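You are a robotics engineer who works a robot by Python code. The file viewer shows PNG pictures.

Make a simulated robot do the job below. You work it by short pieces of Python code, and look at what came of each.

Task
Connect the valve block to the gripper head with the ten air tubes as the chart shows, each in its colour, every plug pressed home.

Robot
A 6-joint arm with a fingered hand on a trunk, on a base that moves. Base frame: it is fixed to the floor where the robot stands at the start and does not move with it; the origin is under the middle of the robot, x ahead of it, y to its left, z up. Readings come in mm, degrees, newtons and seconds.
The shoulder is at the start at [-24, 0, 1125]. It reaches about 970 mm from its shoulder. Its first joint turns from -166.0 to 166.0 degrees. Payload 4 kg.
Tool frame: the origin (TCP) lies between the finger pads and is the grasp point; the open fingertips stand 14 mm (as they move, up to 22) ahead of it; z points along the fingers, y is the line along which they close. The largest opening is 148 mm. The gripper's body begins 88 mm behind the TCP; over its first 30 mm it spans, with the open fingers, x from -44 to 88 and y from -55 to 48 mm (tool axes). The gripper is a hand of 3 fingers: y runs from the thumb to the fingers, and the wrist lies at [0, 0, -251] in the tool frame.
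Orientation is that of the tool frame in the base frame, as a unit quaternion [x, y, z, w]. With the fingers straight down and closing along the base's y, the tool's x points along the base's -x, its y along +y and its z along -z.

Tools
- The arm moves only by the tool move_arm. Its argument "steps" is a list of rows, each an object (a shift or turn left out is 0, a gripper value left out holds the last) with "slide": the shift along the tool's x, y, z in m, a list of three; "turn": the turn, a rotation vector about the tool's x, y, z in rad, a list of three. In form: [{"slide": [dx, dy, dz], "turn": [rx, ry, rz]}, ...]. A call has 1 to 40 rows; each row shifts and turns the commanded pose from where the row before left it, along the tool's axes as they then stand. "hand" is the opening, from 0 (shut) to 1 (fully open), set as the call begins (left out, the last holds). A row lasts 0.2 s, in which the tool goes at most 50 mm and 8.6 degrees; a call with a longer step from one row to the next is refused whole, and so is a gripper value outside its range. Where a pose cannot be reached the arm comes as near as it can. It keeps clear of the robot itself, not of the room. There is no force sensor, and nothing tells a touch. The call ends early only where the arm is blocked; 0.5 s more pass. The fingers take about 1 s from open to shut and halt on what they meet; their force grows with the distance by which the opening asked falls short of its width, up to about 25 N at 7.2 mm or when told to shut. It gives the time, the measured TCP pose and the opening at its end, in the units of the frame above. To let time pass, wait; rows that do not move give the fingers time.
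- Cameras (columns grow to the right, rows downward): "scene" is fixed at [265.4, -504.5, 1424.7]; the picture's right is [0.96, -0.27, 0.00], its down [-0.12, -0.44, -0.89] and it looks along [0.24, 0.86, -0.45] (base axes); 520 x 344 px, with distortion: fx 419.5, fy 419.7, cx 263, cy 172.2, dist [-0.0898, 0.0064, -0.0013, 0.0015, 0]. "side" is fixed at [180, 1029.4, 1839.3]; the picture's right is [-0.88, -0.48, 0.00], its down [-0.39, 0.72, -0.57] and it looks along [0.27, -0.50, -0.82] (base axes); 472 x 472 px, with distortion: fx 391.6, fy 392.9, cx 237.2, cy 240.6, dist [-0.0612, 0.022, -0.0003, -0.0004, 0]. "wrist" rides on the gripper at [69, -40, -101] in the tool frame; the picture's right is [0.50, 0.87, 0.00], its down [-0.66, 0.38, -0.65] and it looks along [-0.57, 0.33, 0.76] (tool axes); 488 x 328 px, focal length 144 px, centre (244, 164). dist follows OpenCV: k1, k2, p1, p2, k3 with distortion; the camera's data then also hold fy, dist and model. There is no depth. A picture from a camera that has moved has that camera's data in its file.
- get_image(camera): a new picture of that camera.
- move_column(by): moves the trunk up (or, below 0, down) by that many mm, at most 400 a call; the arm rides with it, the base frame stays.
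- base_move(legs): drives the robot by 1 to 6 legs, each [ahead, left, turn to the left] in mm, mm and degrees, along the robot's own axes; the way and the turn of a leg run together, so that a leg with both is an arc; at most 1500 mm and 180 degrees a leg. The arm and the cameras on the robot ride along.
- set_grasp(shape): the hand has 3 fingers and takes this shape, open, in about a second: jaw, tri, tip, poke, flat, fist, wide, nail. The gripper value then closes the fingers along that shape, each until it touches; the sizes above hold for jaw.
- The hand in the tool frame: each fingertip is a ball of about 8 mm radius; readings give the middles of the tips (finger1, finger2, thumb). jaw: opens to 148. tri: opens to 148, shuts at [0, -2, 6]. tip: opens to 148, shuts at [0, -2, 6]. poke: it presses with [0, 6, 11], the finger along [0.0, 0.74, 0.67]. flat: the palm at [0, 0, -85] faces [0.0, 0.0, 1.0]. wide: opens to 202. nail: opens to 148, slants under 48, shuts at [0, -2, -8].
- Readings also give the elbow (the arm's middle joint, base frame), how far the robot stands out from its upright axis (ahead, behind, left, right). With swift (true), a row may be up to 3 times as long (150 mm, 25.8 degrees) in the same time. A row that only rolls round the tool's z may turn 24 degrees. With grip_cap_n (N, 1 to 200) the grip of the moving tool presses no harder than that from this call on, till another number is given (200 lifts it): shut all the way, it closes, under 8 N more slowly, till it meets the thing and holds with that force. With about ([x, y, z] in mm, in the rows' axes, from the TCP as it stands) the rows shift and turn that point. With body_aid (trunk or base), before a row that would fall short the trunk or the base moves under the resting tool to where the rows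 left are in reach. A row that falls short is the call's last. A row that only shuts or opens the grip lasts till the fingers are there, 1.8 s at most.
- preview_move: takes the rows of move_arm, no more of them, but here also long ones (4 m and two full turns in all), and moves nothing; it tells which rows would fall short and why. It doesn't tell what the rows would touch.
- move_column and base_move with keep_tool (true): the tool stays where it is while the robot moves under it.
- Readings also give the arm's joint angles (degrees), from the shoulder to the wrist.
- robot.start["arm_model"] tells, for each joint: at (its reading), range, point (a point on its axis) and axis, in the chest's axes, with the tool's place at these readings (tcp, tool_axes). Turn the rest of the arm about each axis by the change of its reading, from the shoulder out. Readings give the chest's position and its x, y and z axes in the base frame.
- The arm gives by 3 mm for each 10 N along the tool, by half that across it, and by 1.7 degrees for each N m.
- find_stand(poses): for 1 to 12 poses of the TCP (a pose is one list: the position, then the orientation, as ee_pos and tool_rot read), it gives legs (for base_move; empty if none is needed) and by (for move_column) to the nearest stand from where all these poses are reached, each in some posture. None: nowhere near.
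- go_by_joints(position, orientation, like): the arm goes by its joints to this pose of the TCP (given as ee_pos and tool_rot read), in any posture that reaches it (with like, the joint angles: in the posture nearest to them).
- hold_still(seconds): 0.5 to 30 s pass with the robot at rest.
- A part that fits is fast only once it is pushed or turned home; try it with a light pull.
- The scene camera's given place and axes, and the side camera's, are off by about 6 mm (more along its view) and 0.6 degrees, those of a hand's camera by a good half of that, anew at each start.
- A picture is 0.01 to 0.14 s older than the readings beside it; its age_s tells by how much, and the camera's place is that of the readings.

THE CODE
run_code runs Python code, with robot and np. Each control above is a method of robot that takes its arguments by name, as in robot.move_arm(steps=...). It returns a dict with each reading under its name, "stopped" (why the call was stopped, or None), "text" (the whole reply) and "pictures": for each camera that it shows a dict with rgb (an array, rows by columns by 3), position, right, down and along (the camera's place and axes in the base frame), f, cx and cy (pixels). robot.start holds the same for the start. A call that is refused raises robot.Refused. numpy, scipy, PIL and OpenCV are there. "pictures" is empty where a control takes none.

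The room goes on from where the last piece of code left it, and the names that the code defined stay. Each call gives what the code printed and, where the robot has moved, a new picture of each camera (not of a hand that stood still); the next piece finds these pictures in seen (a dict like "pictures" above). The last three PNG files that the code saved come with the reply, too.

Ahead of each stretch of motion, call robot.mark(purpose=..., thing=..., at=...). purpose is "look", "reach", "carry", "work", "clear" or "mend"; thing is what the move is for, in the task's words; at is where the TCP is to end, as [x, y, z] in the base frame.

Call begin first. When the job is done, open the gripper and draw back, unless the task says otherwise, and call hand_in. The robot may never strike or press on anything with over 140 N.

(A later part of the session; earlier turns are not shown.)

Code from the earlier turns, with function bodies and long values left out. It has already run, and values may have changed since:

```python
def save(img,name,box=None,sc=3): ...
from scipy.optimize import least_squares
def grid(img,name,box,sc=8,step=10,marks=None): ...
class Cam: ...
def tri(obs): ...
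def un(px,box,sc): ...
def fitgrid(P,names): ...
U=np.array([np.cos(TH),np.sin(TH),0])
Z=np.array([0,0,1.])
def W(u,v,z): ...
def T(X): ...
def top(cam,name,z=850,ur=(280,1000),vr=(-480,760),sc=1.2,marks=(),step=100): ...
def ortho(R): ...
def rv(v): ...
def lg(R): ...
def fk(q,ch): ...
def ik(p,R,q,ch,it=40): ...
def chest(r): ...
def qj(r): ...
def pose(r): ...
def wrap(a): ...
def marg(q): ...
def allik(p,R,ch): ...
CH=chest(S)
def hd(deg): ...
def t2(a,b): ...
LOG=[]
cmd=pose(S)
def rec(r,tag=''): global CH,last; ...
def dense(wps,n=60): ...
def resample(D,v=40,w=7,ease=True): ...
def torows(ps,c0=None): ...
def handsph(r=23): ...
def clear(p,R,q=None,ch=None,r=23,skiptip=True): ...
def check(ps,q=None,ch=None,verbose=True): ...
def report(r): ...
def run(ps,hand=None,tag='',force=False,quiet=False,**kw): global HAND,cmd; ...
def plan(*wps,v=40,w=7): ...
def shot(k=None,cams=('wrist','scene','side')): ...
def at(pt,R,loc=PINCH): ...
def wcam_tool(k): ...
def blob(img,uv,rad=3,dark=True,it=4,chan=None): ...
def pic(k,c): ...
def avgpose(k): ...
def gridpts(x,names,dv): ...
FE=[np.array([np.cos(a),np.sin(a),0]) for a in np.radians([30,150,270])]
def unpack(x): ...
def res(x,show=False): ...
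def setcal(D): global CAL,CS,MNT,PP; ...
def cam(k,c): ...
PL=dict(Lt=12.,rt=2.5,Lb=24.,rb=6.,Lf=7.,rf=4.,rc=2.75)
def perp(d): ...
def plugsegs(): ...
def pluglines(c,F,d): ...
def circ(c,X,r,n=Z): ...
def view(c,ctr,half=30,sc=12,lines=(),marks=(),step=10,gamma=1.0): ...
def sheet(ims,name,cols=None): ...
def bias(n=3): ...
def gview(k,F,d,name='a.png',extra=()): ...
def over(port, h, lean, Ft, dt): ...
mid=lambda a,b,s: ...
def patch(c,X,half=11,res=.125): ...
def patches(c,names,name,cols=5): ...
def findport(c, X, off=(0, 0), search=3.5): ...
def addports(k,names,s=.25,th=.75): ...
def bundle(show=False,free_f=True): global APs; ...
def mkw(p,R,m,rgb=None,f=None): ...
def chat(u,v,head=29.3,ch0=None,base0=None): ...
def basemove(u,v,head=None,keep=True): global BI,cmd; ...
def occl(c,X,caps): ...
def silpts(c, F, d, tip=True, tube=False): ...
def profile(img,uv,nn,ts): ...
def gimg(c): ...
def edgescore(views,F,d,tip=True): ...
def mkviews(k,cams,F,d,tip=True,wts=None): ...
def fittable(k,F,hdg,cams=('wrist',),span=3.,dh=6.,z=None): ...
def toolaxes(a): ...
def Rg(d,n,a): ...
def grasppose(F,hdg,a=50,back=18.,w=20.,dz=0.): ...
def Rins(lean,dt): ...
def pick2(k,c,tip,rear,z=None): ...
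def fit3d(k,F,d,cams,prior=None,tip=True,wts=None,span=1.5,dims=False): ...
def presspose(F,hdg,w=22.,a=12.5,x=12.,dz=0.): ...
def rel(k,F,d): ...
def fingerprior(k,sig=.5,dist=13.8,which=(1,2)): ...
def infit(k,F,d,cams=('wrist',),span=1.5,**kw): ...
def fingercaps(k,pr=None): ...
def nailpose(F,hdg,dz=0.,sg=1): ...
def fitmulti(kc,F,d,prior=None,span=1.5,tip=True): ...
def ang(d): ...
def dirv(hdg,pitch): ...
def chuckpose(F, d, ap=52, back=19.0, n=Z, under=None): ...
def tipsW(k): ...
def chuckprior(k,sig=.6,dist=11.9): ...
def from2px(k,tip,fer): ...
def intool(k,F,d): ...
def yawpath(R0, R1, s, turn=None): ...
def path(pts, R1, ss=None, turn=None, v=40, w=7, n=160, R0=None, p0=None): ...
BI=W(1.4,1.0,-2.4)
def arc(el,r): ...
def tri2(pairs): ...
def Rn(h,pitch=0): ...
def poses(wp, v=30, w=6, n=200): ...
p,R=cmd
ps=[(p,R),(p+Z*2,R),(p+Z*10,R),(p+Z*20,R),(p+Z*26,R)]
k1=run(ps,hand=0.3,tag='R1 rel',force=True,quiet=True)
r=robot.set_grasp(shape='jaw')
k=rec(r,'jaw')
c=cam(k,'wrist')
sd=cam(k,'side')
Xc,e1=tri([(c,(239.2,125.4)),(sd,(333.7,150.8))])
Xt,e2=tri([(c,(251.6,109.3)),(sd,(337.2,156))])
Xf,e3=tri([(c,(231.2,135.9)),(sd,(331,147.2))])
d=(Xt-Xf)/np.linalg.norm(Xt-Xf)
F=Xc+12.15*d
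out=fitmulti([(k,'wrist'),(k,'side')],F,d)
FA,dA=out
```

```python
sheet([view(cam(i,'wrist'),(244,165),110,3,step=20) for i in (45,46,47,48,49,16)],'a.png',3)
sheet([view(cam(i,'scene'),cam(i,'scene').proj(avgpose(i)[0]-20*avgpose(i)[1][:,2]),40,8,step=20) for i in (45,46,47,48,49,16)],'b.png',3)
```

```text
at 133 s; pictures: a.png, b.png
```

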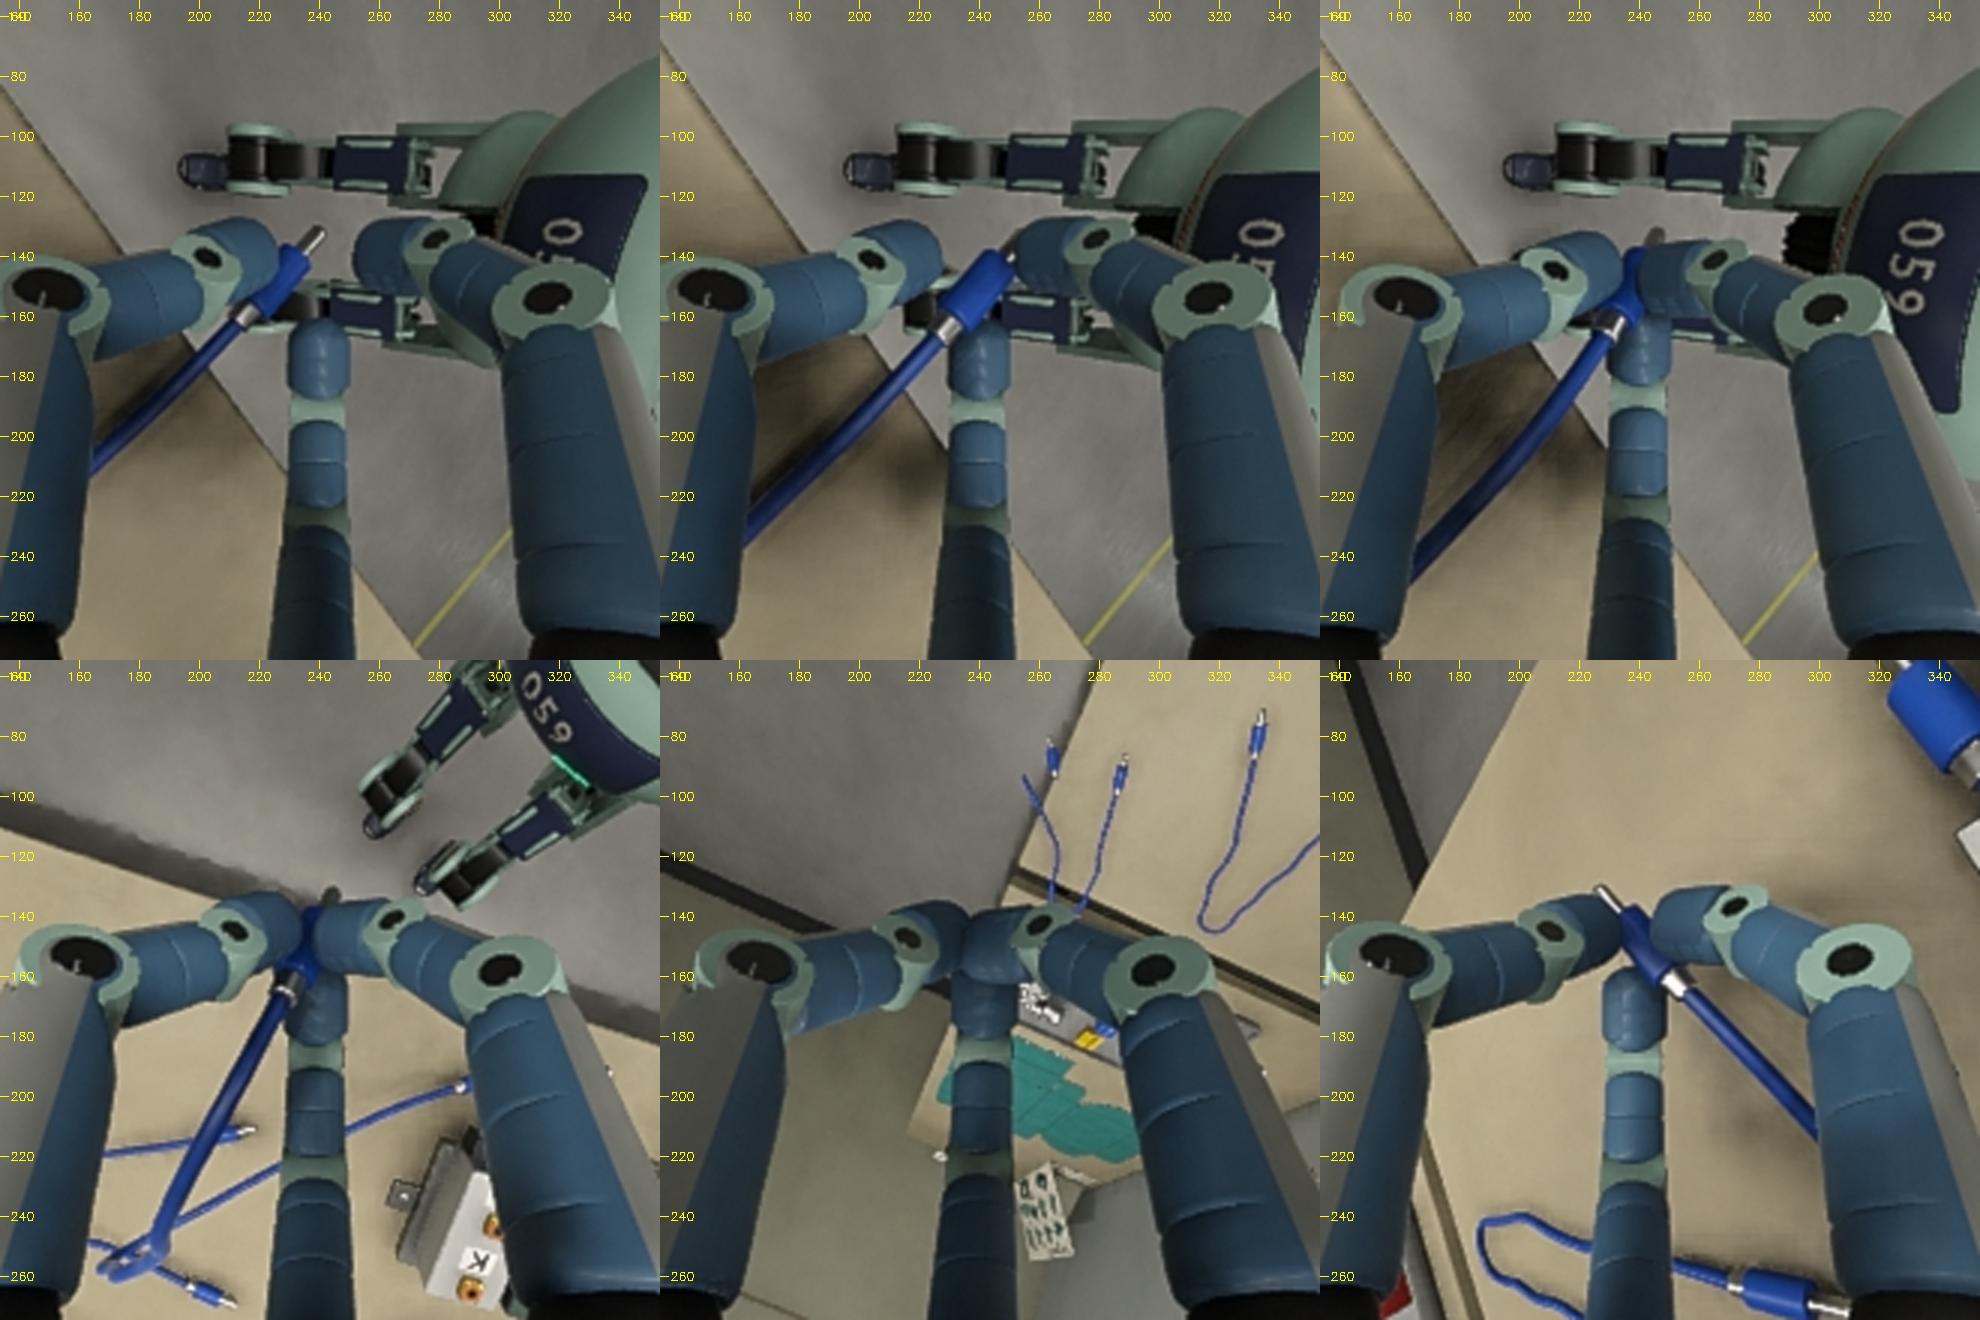

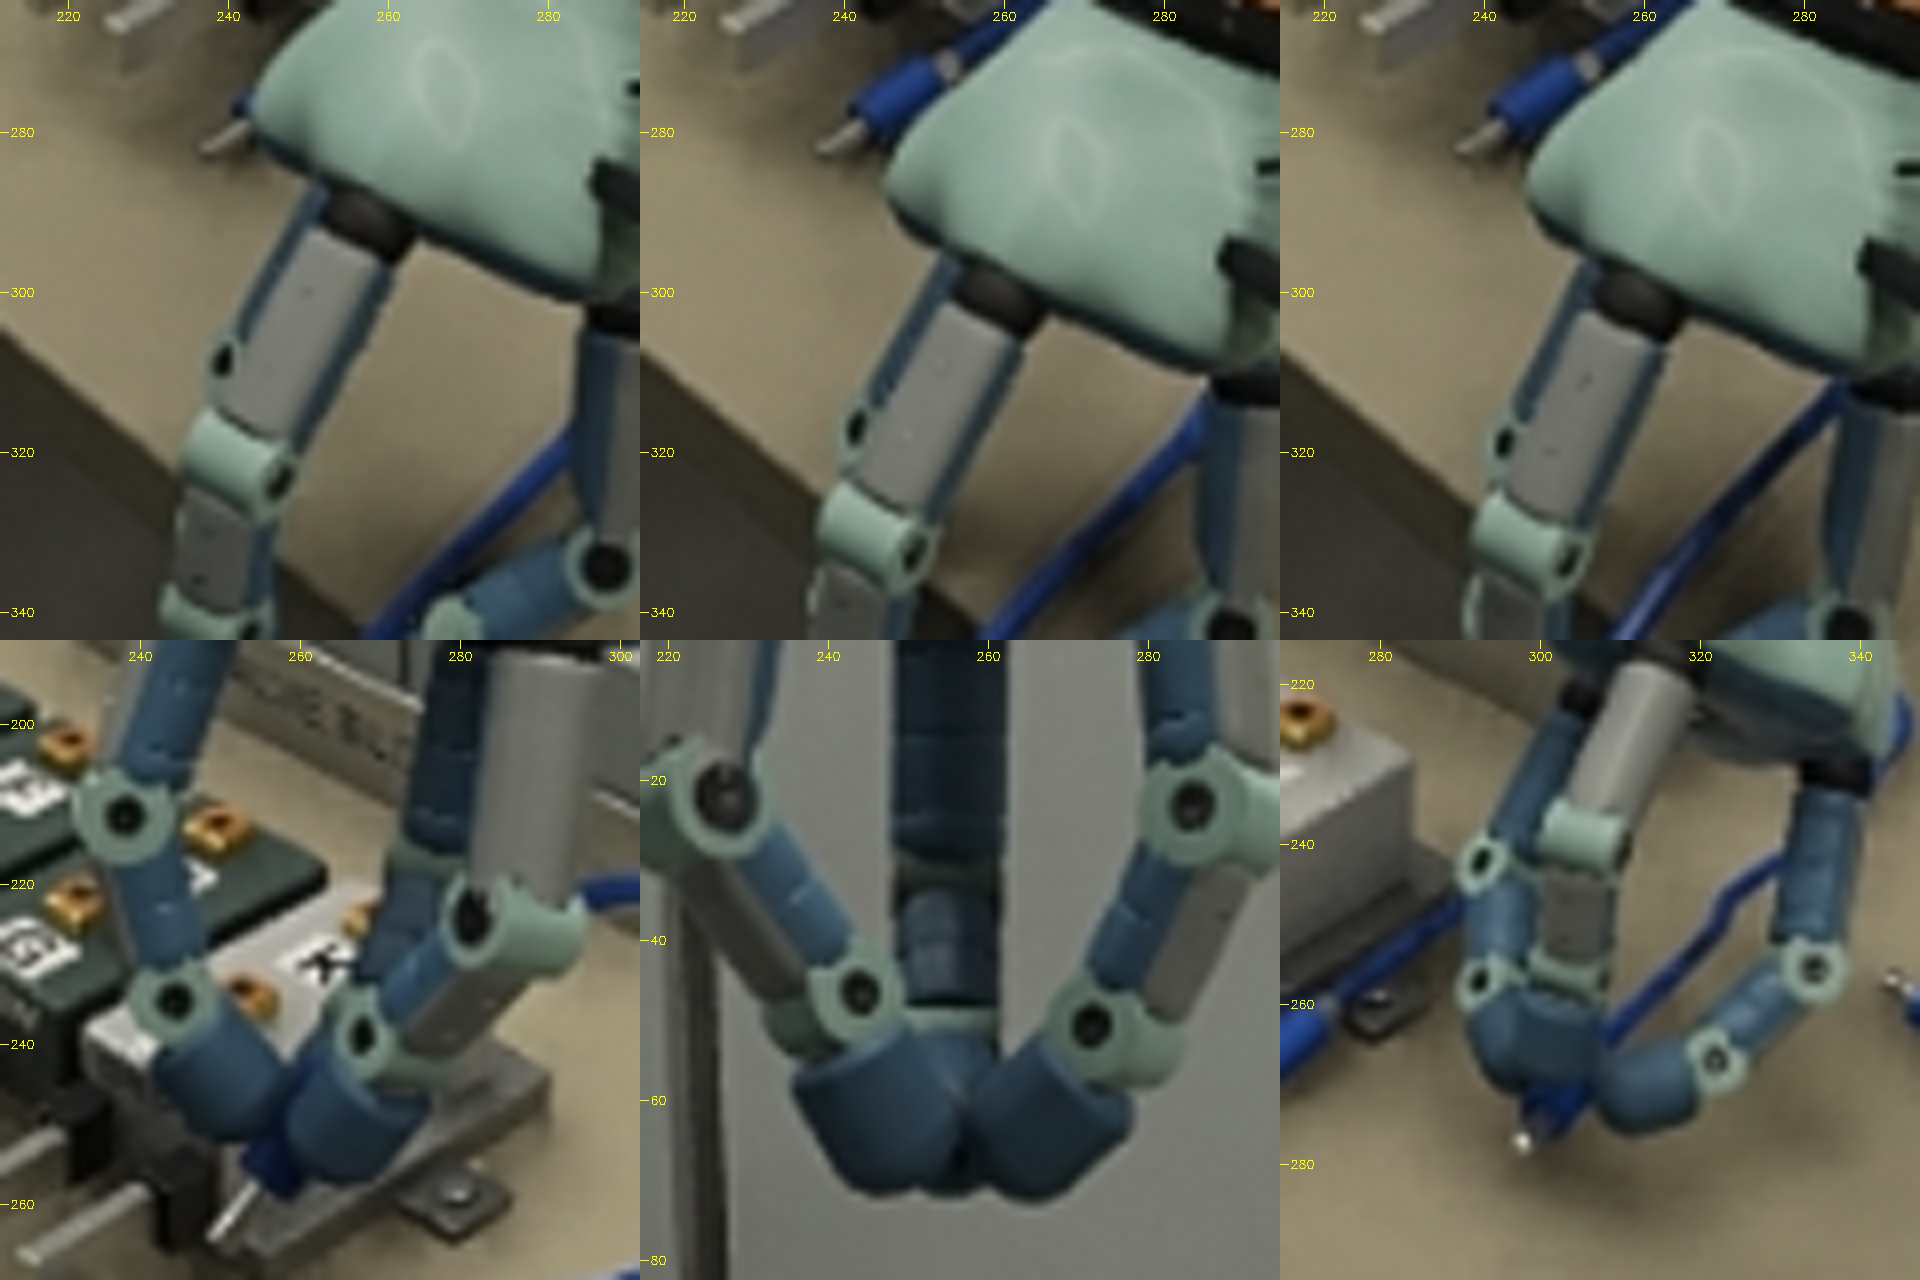

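```python
def disc(i,px,f,off):
    c=cam(i,'wrist'); p,R=avgpose(i); o=R.T@(c.p-p); r=R.T@c.ray(np.array(px,float)); e=FE[f]; n=np.cross(Z,e); n*=np.sign(n@o)
    X=o+r*(off-o@n)/(r@n); return np.round([X@e,X[2]],1)
for i,L in [(46,[((279,134.5),0,9),((316,154),0,10),((204,141),2,9),((150,151),2,10)]),(65,[((351,152),0,10),((103,150),2,10),((352,107),0,9),((126,107),2,9)]),(60,[((275.5,143),0,9),((328,154),0,10),((193.5,137.5),2,9),((131,149),2,10)])]:
    print(i,[disc(i,*l) for l in L])
for px,f in [(((275.5,143),None),0)]: pass
s=cam(48,'scene'); c=cam(48,'wrist'); p,R=avgpose(48)
for a,b in [((264.5,141),(244.3,234.5)),((301,157.5),(238,211.5)),((211.5,145),(267.5,238.5)),((161,154.5),(281.5,224.5))]:
    X,e=tri([(c,a),(s,b)]); x=R.T@(X-p); print(x,[np.round([x@FE[f],x@np.cross(Z,FE[f])],1) for f in (0,2)],e)
```

```text
46 [array([36.4, -9.4]), array([ 49.2, -40.6]), array([ 31.5, -14.3]), array([ 52.3, -41.2])]
65 [array([ 61. , -46.9]), array([ 65.4, -49.7]), array([ 77.5, -15.1]), array([ 76.1, -15.7])]
60 [array([ 32.5, -16.9]), array([ 53.5, -43.4]), array([ 38.2, -15.6]), array([ 58.6, -44.2])]
[26.25  5.7  -7.87] [array([25.6, -8.2]), array([-5.7, 26.3])] [array([ 0.05, -0.02]), array([0.03, 0.  ])]
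[ 41.03  13.93 -37.45] [array([42.5, -8.4]), array([-13.9,  41. ])] [array([-0.22,  0.05]), array([-0.07, -0.03])]
[  8.05 -25.59 -12.61] [array([ -5.8, -26.2]), array([25.6,  8.1])] [array([ 0.78, -0.53]), array([ 0.45, -0.11])]
[  8.36 -47.72 -38.01] [array([-16.6, -45.5]), array([47.7,  8.4])] [array([ 1.54, -1.19]), array([ 0.58, -0.34])]
at 133 s; pictures: none, as the robot has not moved
```

```python
def handsph(r=23):
    s=[]
    for e in FE:
        t=np.array([r,6,8.5]); a=np.array([r+13-.1*max(0,r-20),-11,9.5]); b=np.array([43+.3*r,-40,11]); c_=np.array([38,-88,11])
        for rr,zz,rad in [t,a,(a+b)/2,b,(b+c_)/2]: s.append(np.r_[e*rr+[0,0,zz],rad])
    s+=[[0,0,-110,48],[0,0,-150,36],[0,0,-190,40],[0,0,-250,52],[76,-44,-110,22],[55,-32,-112,10]]
    return np.array(s,float)
def fingerpts(r):
    out=[]
    for e in FE:
        K=np.array([[r,6,8.5],[r+13-.1*max(0,r-20),-11,10],[43+.3*r,-40,11.5],[38,-88,11]]); t=np.linspace(0,3,19)
        Q=np.stack([np.interp(t,range(4),K[:,i]) for i in range(3)],1); out.append(np.c_[Q[:,:1]*e+Q[:,1:2]*Z,Q[:,2]])
    return np.vstack(out+[[[0,0,-112,46],[76,-44,-110,22]]])
def Rz_(hz,pz,spin=0,top=0):
    # tool z at heading hz and pitch pz; finger 'top' on the upper side, then spun about the tool's z
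    z=dirv(hz,pz); n=hd(hz)*np.sin(np.radians(-pz))+Z*np.cos(np.radians(pz)); e=FE[top]
    return np.stack([n,np.cross(z,n),z],1)@np.stack([e,np.cross(Z,e),Z],1).T@rv(Z*np.radians(spin))
def tabclear(p,R,r):
    H=fingerpts(r); X=T(p+H[:,:3]@R.T); return (np.hypot(np.maximum(0,335-X[:,0]),np.maximum(0,X[:,2]-850.3))-H[:,3]).min()
def tubepts(F,d):
    # rough course of the tube behind a plug that hangs over the front edge
    a=F-d*31; h=-d*[1,1,0]; h/=np.linalg.norm(h); s=(335-T(a)[0])/T(h)[0]; e=a+h*s; e[2]=854; b=e+h*70; b[2]=862
    return np.vstack([a+(e-a)*t for t in np.linspace(0,1,10)]+[e+(b-e)*t for t in np.linspace(0,1,8)])
def tubeclear(p,R,r,TP):
    H=fingerpts(r); X=p+H[:,:3]@R.T; return (np.linalg.norm(X[:,None]-TP[None],axis=2).min(1)-H[:,3]-3).min()
def bestchuck(F,d,back=15,r=21,tops=(0,),need=4,verbose=True):
    C=F-back*d; TP=tubepts(F,d); h0=np.degrees(np.arctan2(T(d)[1],T(d)[0])); res=[]
    for tp in tops:
      for dh in range(-40,41,4):
        for pz in range(-20,-91,-3):
            z=dirv(h0+dh,pz); a=np.degrees(np.arccos(z@d))
            if a>42: continue
            for sp in range(-40,41,8):
                R=Rz_(h0+dh,pz,sp,tp); p=C-6*R[:,2]; ct=tabclear(p,R,r)
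                if ct<need: continue
                cu=tubeclear(p,R,r,TP)
                if cu<1: continue
                res.append((a+.03*abs(sp)-.2*min(ct,8),a,h0+dh,pz,sp,tp,ct,cu))
    res.sort()
    if verbose: print(np.round(res[:5],1))
    _,a,hz,pz,sp,tp,ct,cu=res[0]; R=Rz_(hz,pz,sp,int(tp)); return R
print(ang(dA),T(FA))
Rc=bestchuck(FA,dA); pc=FA-15*dA-6*Rc[:,2]; print(allik(pc,Rc,CH), np.degrees(lg(Rc@cmd[1].T)))
```

```text
hdg 133.3 pitch -34.4 [ 272.71 -299.85  805.53]
[[ 23.2  23.  105.3 -41.   40.    0.    5.1   7.1]
 [ 23.6  23.6 105.3 -44.   40.    0.    6.2   9. ]
 [ 24.3  24.5 105.3 -47.   40.    0.    6.9  11. ]
 [ 25.4  25.7 105.3 -50.   40.    0.    7.7  10.3]
 [ 25.6  26.  101.3 -41.   32.    0.    7.1  11.3]]
[array([ 27.81,  54.74,  90.9 ,  16.23,  76.44, -74.68]), array([  27.82,   54.75,   90.89, -163.79,  -76.45,  105.32])] [ 13.31  49.49 -56.83]
at 133 s; pictures: none, as the robot has not moved
```

```python
def plugpts(F,d): return np.array([F+d*t for t in np.arange(-31,13,3.)])
def pathclear(ps,r,F,d):
    TP=tubepts(F,d); PLp=plugpts(F,d)
    return np.round([min(tabclear(p+BI,R,r) for p,R in ps),min(tubeclear(p+BI,R,r,TP) for p,R in ps),min(tubeclear(p+BI,R,r,PLp)-3.5 for p,R in ps)],1)
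BI=W(1.4,0.3,-2.0)
Rc=Rz_(106,-44,36,0); pc=FA-15*dA-6*Rc[:,2]-BI
nt=Rc@FE[0]; nt=nt-dA*(nt@dA); nt/=np.linalg.norm(nt); print(T(nt))
pre=(pc+nt*25,Rc)
wp=[((cmd[0]+pre[0])/2+Z*8-U*14,mid(cmd[1],Rc,.65)),pre]
ps=poses(wp,v=25,w=7); print(pathclear(ps,28,FA,dA),pathclear(ps[:3],82,FA,dA),pathclear([(pc+nt*t,Rc) for t in range(0,26,3)],26,FA,dA)); check(ps)
```

```text
[0.33 0.79 0.51]
[ -5.  -10.9  -1.1] [ 0.8 40.3 55.2] [-4.5 -9.4  5.9]
rows 12 ik True margin 15 maxdq 6 min|j5| 23 clear -5 table:fing q [ 26.  50.  97.  17.  72. -78.]
at 133 s; pictures: none, as the robot has not moved
```

```python
def bestapp(pc,Rc,F,d,r=24,L=30,verbose=True):
    TP=tubepts(F,d); PLp=plugpts(F,d); res=[]
    for h in range(0,360,15):
        for pt in range(0,91,10):
            a=dirv(h,pt); qs=[pc+BI+a*t for t in np.arange(4,L+1,4)]
            c3=[min(tabclear(q,Rc,r) for q in qs),min(tubeclear(q,Rc,r,TP) for q in qs),min(tubeclear(q,Rc,r,PLp)-3.5 for q in qs)]
            res.append((min(c3),h,pt,*c3))
    res.sort(reverse=True)
    if verbose: print(np.round(res[:4],1))
    return dirv(res[0][1],res[0][2])
for hz,pz,sp in [(106,-44,36),(106,-50,30),(106,-54,20),(110,-58,20)]:
    Rc=Rz_(hz,pz,sp,0); pc=FA-15*dA-6*Rc[:,2]-BI; print(hz,pz,sp,np.degrees(np.arccos(Rc[:,2]@dA)).round(),pathclear([(pc,Rc)],24,FA,dA)); a=bestapp(pc,Rc,FA,dA)
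```

```text
106 -44 36 23.0 [3.  8.3 7.2]
[[  5.6 210.   20.    6.3  11.3   5.6]
 [  5.4 225.   30.    5.5   9.8   5.4]
 [  5.3 195.   10.    6.8  11.3   5.3]
 [  4.7 240.   30.    4.7   8.9   4.8]]
106 -50 30 25.0 [0.8 2.7 7.2]
[[  4.7 195.    0.    4.7   5.4   5.2]
 [  4.3 210.   10.    4.3   5.6   5.3]
 [  3.9 210.   20.    4.1   5.3   3.9]
 [  3.7 195.   10.    4.7   5.1   3.7]]
106 -54 20 27.0 [-4.7 -7.5  6.5]
[[ -4.  225.    0.   -1.9  -4.    2.7]
 [ -4.  240.    0.   -2.7  -4.    0.2]
 [ -4.  210.    0.   -1.3  -4.    4.4]
 [ -4.1 255.    0.   -3.7  -4.1  -3.1]]
110 -58 20 28.0 [ -7.5 -10.3   6.2]
[[-8.1 90.  30.  -7.5 -8.1  3.4]
 [-8.3 90.  20.  -7.5 -8.3  2.8]
 [-8.3 90.  40.  -7.5 -8.3  2.1]
 [-8.4 90.  10.  -7.5 -8.4  0.8]]
at 133 s; pictures: none, as the robot has not moved
```

```python
Rc=Rz_(106,-44,38,0); pc=FA-15*dA-6*Rc[:,2]-BI; a=dirv(210,20)
wp=[(pc+a*38+Z*32,mid(cmd[1],Rc,.7)),(pc+a*22,Rc)]
ps=poses(wp,v=25,w=7); print(pathclear(ps,24,FA,dA),pathclear(ps[:4],82,FA,dA),pathclear(ps[:7],50,FA,dA))
robot.mark(purpose='reach',thing='blue tube plug',at=[float(x) for x in pc])
assert pathclear(ps,24,FA,dA).min()>2
k=run(ps,hand=32/148,tag='preC',force=True); shot()
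def show(k,F,d,name='a.png',cams=(('wrist',45,8),('side',22,16)),ports=(),more=()):
    ims=[]; t=tipsW(k)
    for c_,h,s_ in cams:
        cc=cam(k,c_)
        ims.append(view(cc,cc.proj(F-d*8),h,s_,pluglines(cc,F,d)+[(circ(cc,x,8,(x-cc.p)/np.linalg.norm(x-cc.p)),(0,255,0)) for x in t]+[(circ(cc,PP[n],3.2),(0,255,255)) for n in ports]))
    sheet(ims+list(more),name,min(len(ims)+len(more),2))
show(k,FA,dA)
```

```text
[22.3 13.5  7.9] [-3.1 15.2 44.3] [18.1  6.6 19.6]
rows 13 ik True margin 15 maxdq 6 min|j5| 23 clear 23 table:fing q [ 30.  52.  94.  14.  74. -78.]
t=136.3 stop: None TCP(uvz) [ 264.52 -322.28  826.2 ] err(uvz) [ 1.44  1.37 -1.49] rot [-0.16 -0.02  0.14] w 32.5 [[19.4, 11.5, 5.2], [-20.3, 11.3, 6.0], [0.0, -24.0, 6.3]] q [ 29.  52.  94.  14.  73. -78.]
at 136 s; pictures: scene, wrist, side, a.png
```

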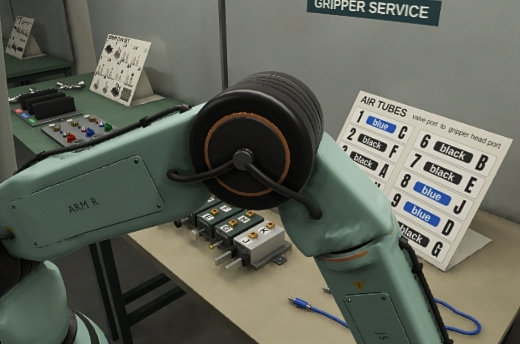

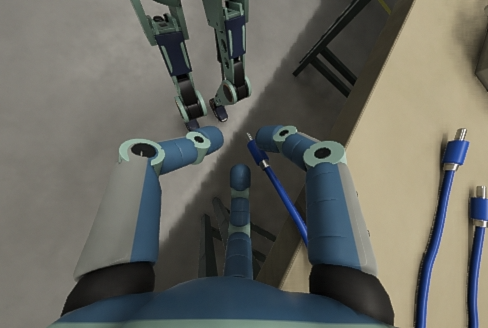

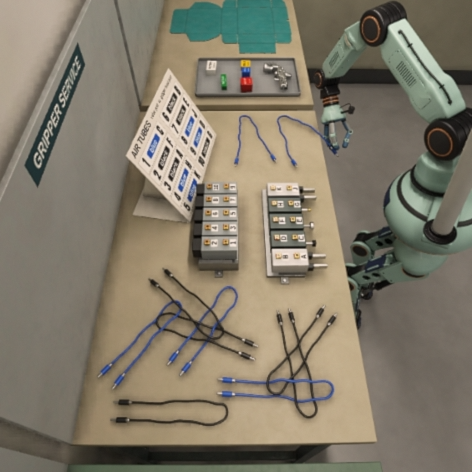

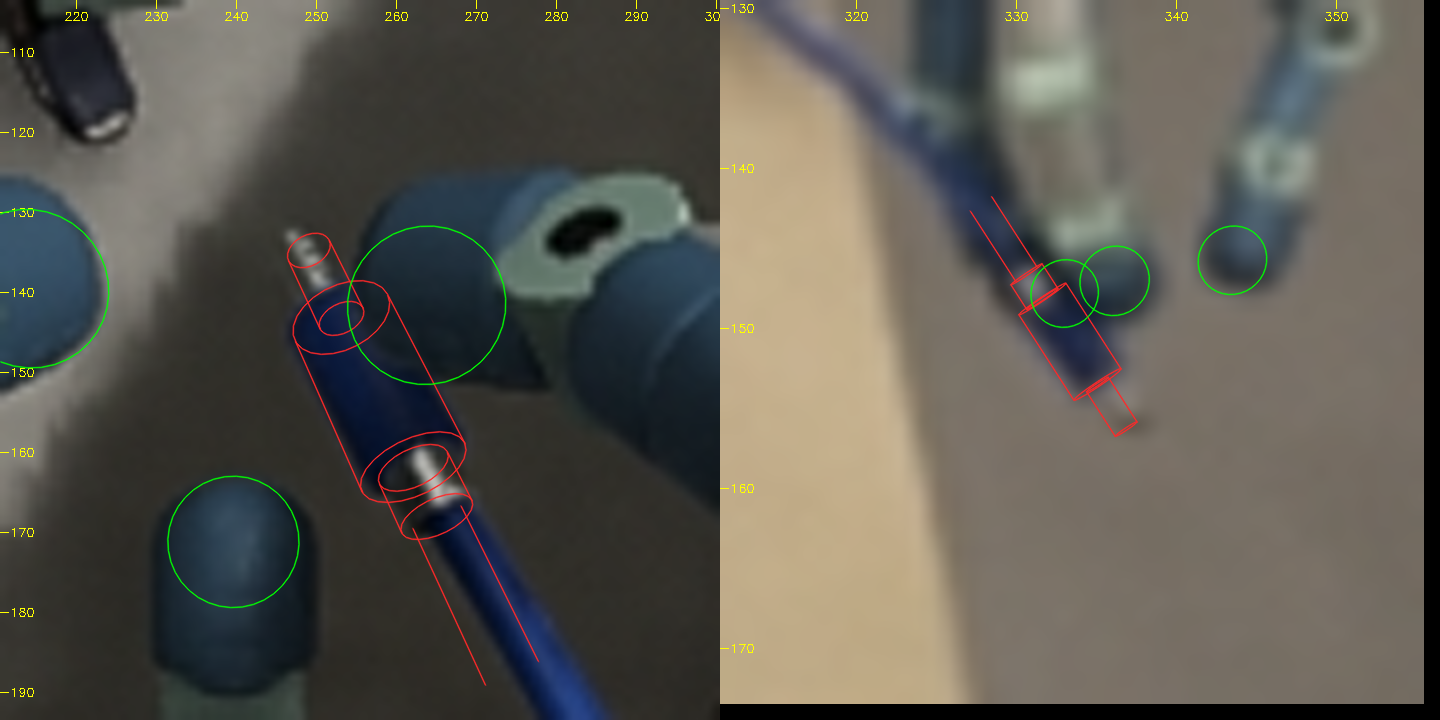

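```python
F2,d2=fitmulti([(65,'wrist'),(k,'wrist'),(65,'side')],FA,dA); print(T(F2),ang(d2),T(F2-FA))
m=[view(cam(i,'wrist'),cam(i,'wrist').proj(F2-8*d2),30,12,pluglines(cam(i,'wrist'),F2,d2),gamma=.6) for i in (65,k)]
sheet(m,'a.png')
```

```text
[ 273.04 -299.89  805.11] hdg 133.0 pitch -37.3 [ 0.33 -0.05 -0.42]
at 136 s; pictures: a.png
```

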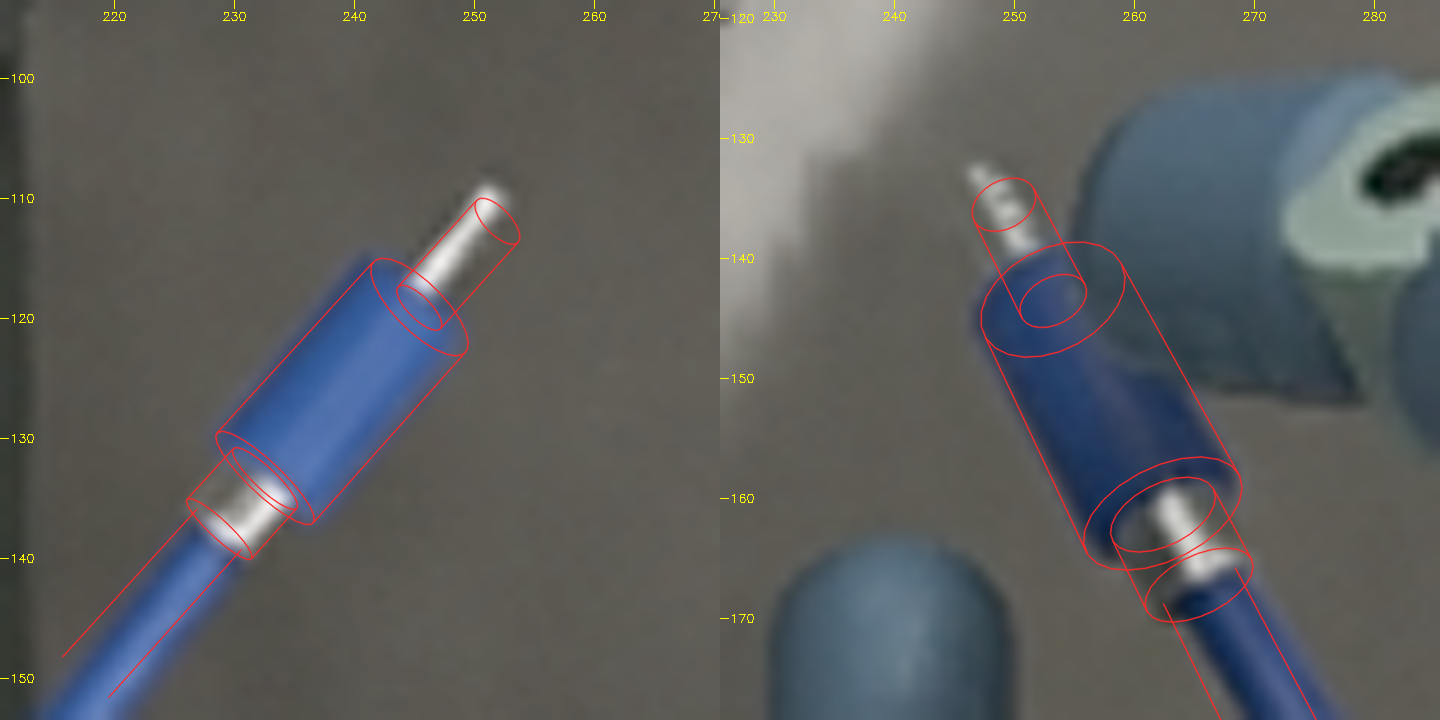

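```python
FA,dA=F2,d2
def centred(F,d,R,back=15,rr=15.):
    tl=np.array([e*rr+6*Z for e in FE])@R.T; C=F-back*d
    def f(x):
        q=C+x+tl-F; ds=np.linalg.norm(q-np.outer(q@d,d),axis=1); return np.r_[ds-ds.mean(),(q@d).mean()+back]
    return C+least_squares(f,-6*R[:,2]).x
def tipsrel(k,F,d):
    q=tipsW(k)-F; ax=q@d; print('tips: dist to axis',np.linalg.norm(q-np.outer(ax,d),axis=1).round(1),'along',ax.round(1))
BI=W(1.4,1.2,-1.6)
pc=centred(FA,dA,Rc,14.5)-BI; print(T(pc-cmd[0]))
ps=plan((pc,Rc),v=9); print(pathclear(ps,24,FA,dA))
k=run(ps,tag='atC',force=True); shot(); tipsrel(k,FA,dA); show(k,FA,dA)
```

```text
[17.16  9.73 -7.84]
[4.9 8.5 5.7]
rows 5 ik True margin 41 maxdq 1 min|j5| 73 clear 5 table:fing q [ 28.  53.  94.  16.  73. -77.]
t=137.4 stop: None TCP(uvz) [ 281.47 -313.33  817.3 ] err(uvz) [ 1.23  0.58 -2.55] rot [-0.16 -0.02  0.14] w 32.7 [[19.4, 11.5, 5.2], [-20.3, 11.3, 6.0], [0.0, -24.0, 6.3]] q [ 27.  53.  93.  16.  73. -77.]
tips: dist to axis [20.3 23.7 23.3] along [-19.6 -19.2  -5.9]
at 137 s; pictures: scene, wrist, side, a.png
```

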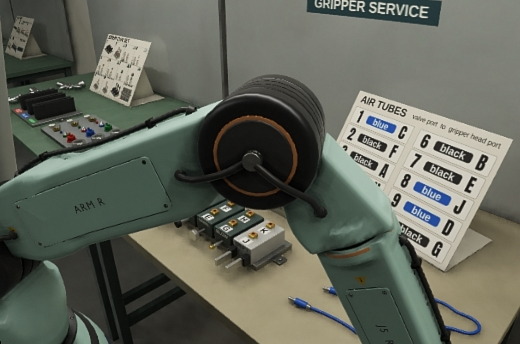

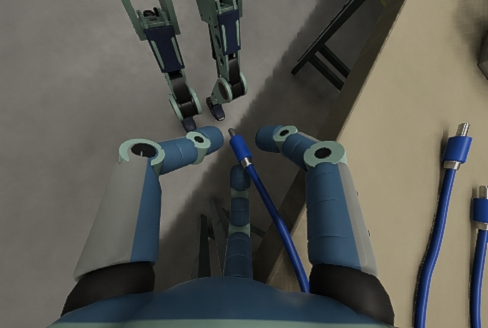

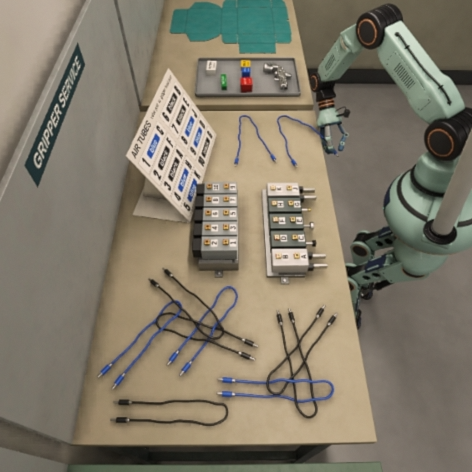

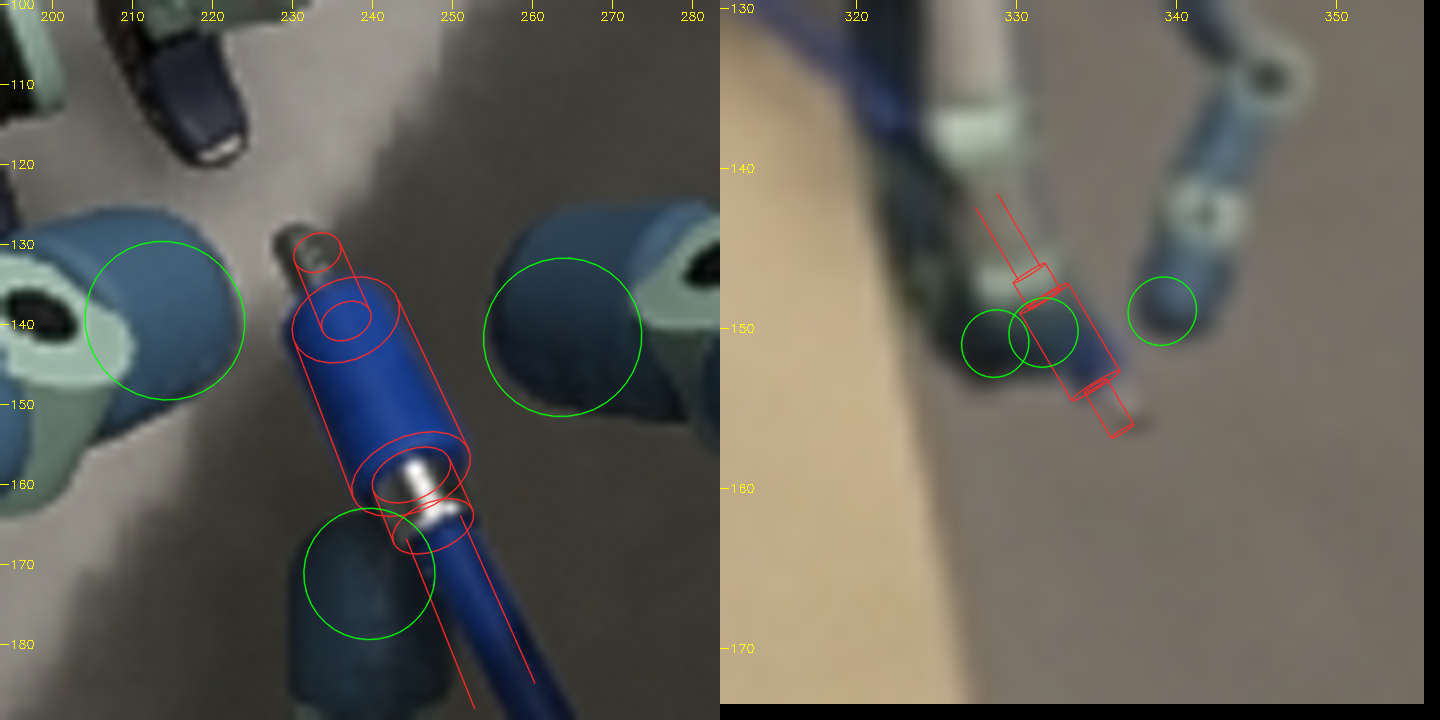

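```python
k=run([cmd]*7,hand=0,tag='chuck',force=True,quiet=True,grip_cap_n=5); shot(); tipsrel(k,FA,dA); show(k,FA,dA)
```

```text
t=140.0 stop: None TCP(uvz) [ 281.42 -313.42  817.2 ] err(uvz) [ 1.18  0.49 -2.65] rot [-0.15 -0.2   0.18] w 12.0 [[10.2, 5.6, 5.9], [-11.7, 6.1, 5.7], [-0.3, -13.8, 5.1]] q [ 27.  53.  93.  16.  73. -77.]
tips: dist to axis [ 9.8 13.8 14.3] along [-16.7 -17.3 -10.5]
at 140 s; pictures: scene, wrist, side, a.png
```

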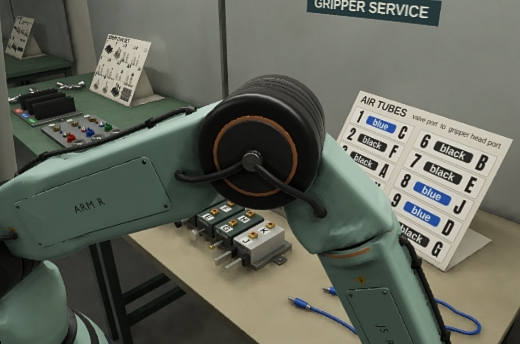

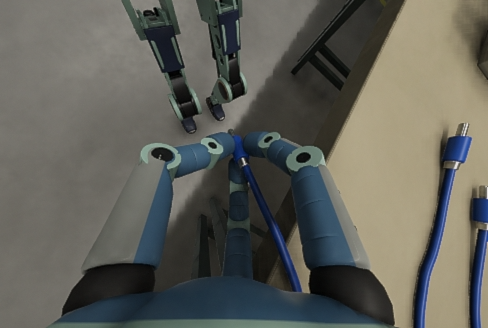

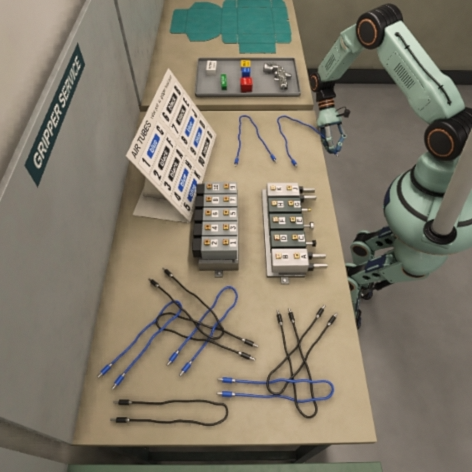

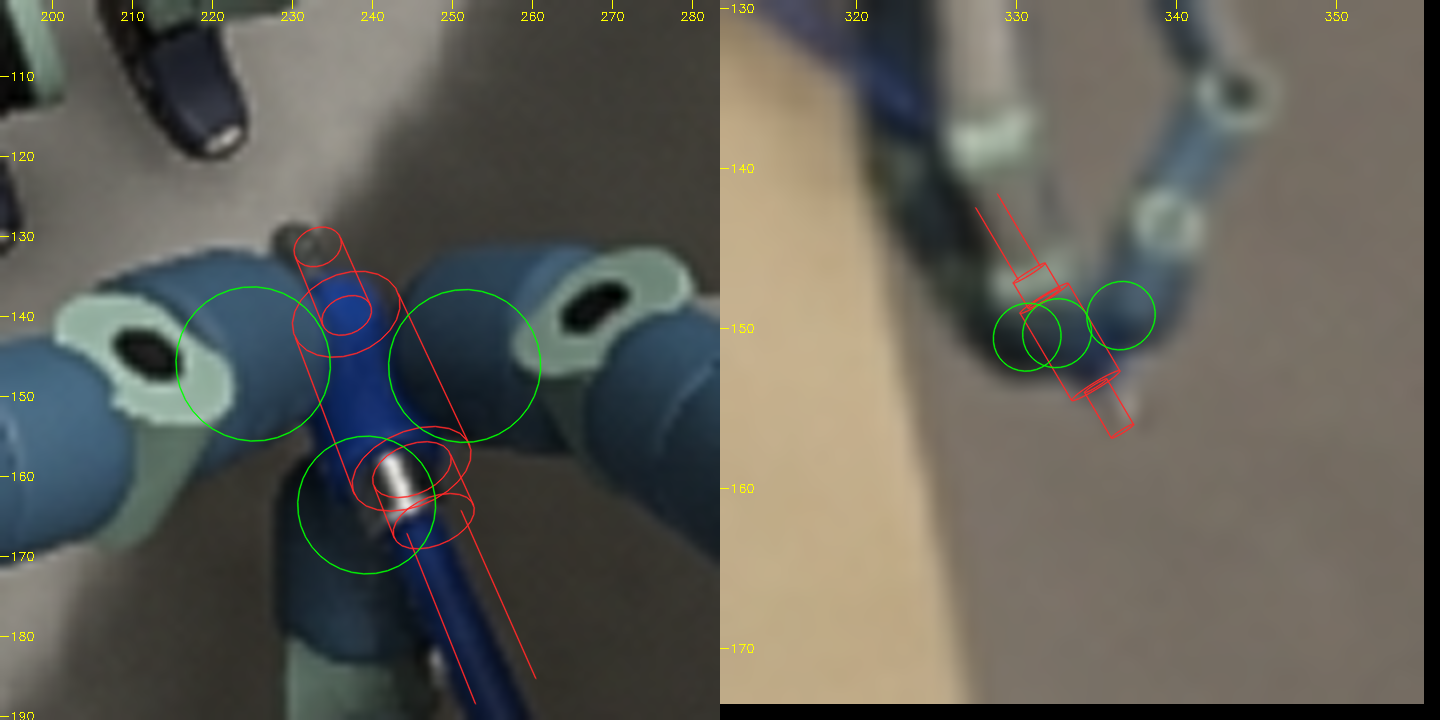

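```python
Fh,dh_=from2px(k,(230.8,131),(243.5,161.3)); Ft,dt=intool(k,Fh,dh_); print(T(Fh-FA),ang(dh_)); intool(k,FA,dA)
def Rport(dt,hx):
    # plug vertical; hx = heading of the tool's x before the lean
    d=hd(hx); R=np.stack([d,np.cross(-Z,d),-Z],1); ax=np.cross(dt,Z); n=np.linalg.norm(ax)
    return R@rv(ax/n*np.arctan2(n,dt[2])) if n>1e-9 else R
def overp(port,h,hx,Ft,dt):
    R=Rport(dt,hx); return (PP[port]+Z*(h+PL['Lt'])-R@Ft-BI,R)
for hx in (0,20,45,70,90):
    g=overp('K',10,hx,Ft,dt); print(hx,T(g[0]),T(g[1][:,2]),[q.round() for q in allik(*g,CH)],(g[1]@dt).round(2))
show(k,Fh,dh_)
```

```text
res [-0.25 -1.73  0.4   1.33  0.62]
in tool F [-0.14 -6.18 21.64] d [ 0.01 -0.37  0.93] a' 68 az -89
[-2.01 -0.35 -2.11] hdg 133.4 pitch -37.4
in tool F [ 1.48 -4.36 20.01] d [ 0.01 -0.36  0.93] a' 69 az -88
0 [536.97 -31.11 960.33] [-0.01 -0.37 -0.93] [array([-42.,  28., 103., -33.,  54., 124.]), array([-42.,  28., 103., 147., -54., -56.])] [ 0. -0. -1.]
20 [536.19 -31.15 960.33] [ 0.12 -0.35 -0.93] [array([-42.,  24., 110., -39.,  45., 111.]), array([-42.,  24., 110., 141., -45., -69.])] [ 0.  0. -1.]
45 [535.31 -31.57 960.33] [ 0.26 -0.26 -0.93] [array([-40.,  20., 118., -45.,  33.,  93.]), array([-40.,  20., 118., 135., -33., -87.])] [-0. -0. -1.]
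70 [534.69 -32.32 960.33] [ 0.34 -0.13 -0.93] [array([-36.,  16., 123., -44.,  20.,  65.]), array([ -36.,   16.,  123.,  136.,  -20., -115.])] [ 0. -0. -1.]
90 [534.46 -33.07 960.33] [ 0.37 -0.01 -0.93] [array([-31.,  15., 124., -20.,  13.,  20.]), array([ -31.,   15.,  124.,  160.,  -13., -160.])] [ 0.  0. -1.]
at 140 s; pictures: a.png
```

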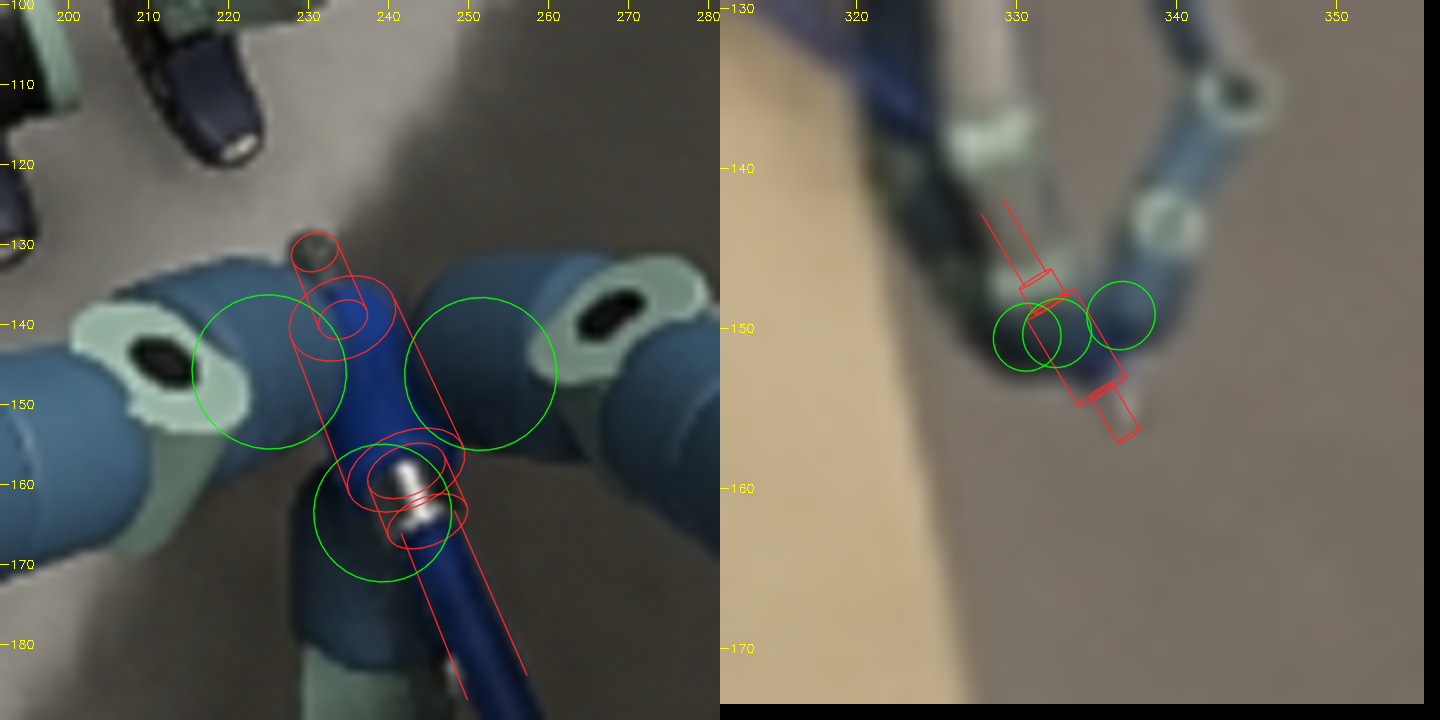

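```python
g=overp('K',10,35,Ft,dt); R0=cmd[1]
wp=[(cmd[0]+W(-3,0,50),R0),(W(340,-270,935),mid(R0,g[1],.25)),(W(450,-160,990),mid(R0,g[1],.7)),(g[0]+W(-8,-15,28),g[1]),g]
ps=poses(wp,v=28,w=6)
robot.mark(purpose='carry',thing='blue tube plug to port K',at=[float(x) for x in g[0]])
k=run(ps,tag='hoverK',force=True); shot()
def inhand(k,Ft,dt): p,R=avgpose(k); return p+R@Ft,R@dt
show(k,*inhand(k,Ft,dt),cams=(('wrist',36,10),('scene',20,18),('side',20,18)),ports=['K'])
```

```text
rows 21 ik True margin 20 maxdq 24 min|j5| 26 clear 7 table:fing q [-41.  21. 115. -43.  38. 101.]
t=144.7 stop: None TCP(uvz) [535.47 -29.3  958.3 ] err(uvz) [-0.17  2.06 -2.03] rot [ 0.15 -0.27  0.23] w 11.5 [[10.9, 6.8, 6.9], [-11.1, 6.8, 5.9], [-0.3, -13.8, 5.1]] q [-41.  22. 115. -44.  37. 102.]
at 145 s; pictures: scene, wrist, side, a.png
```

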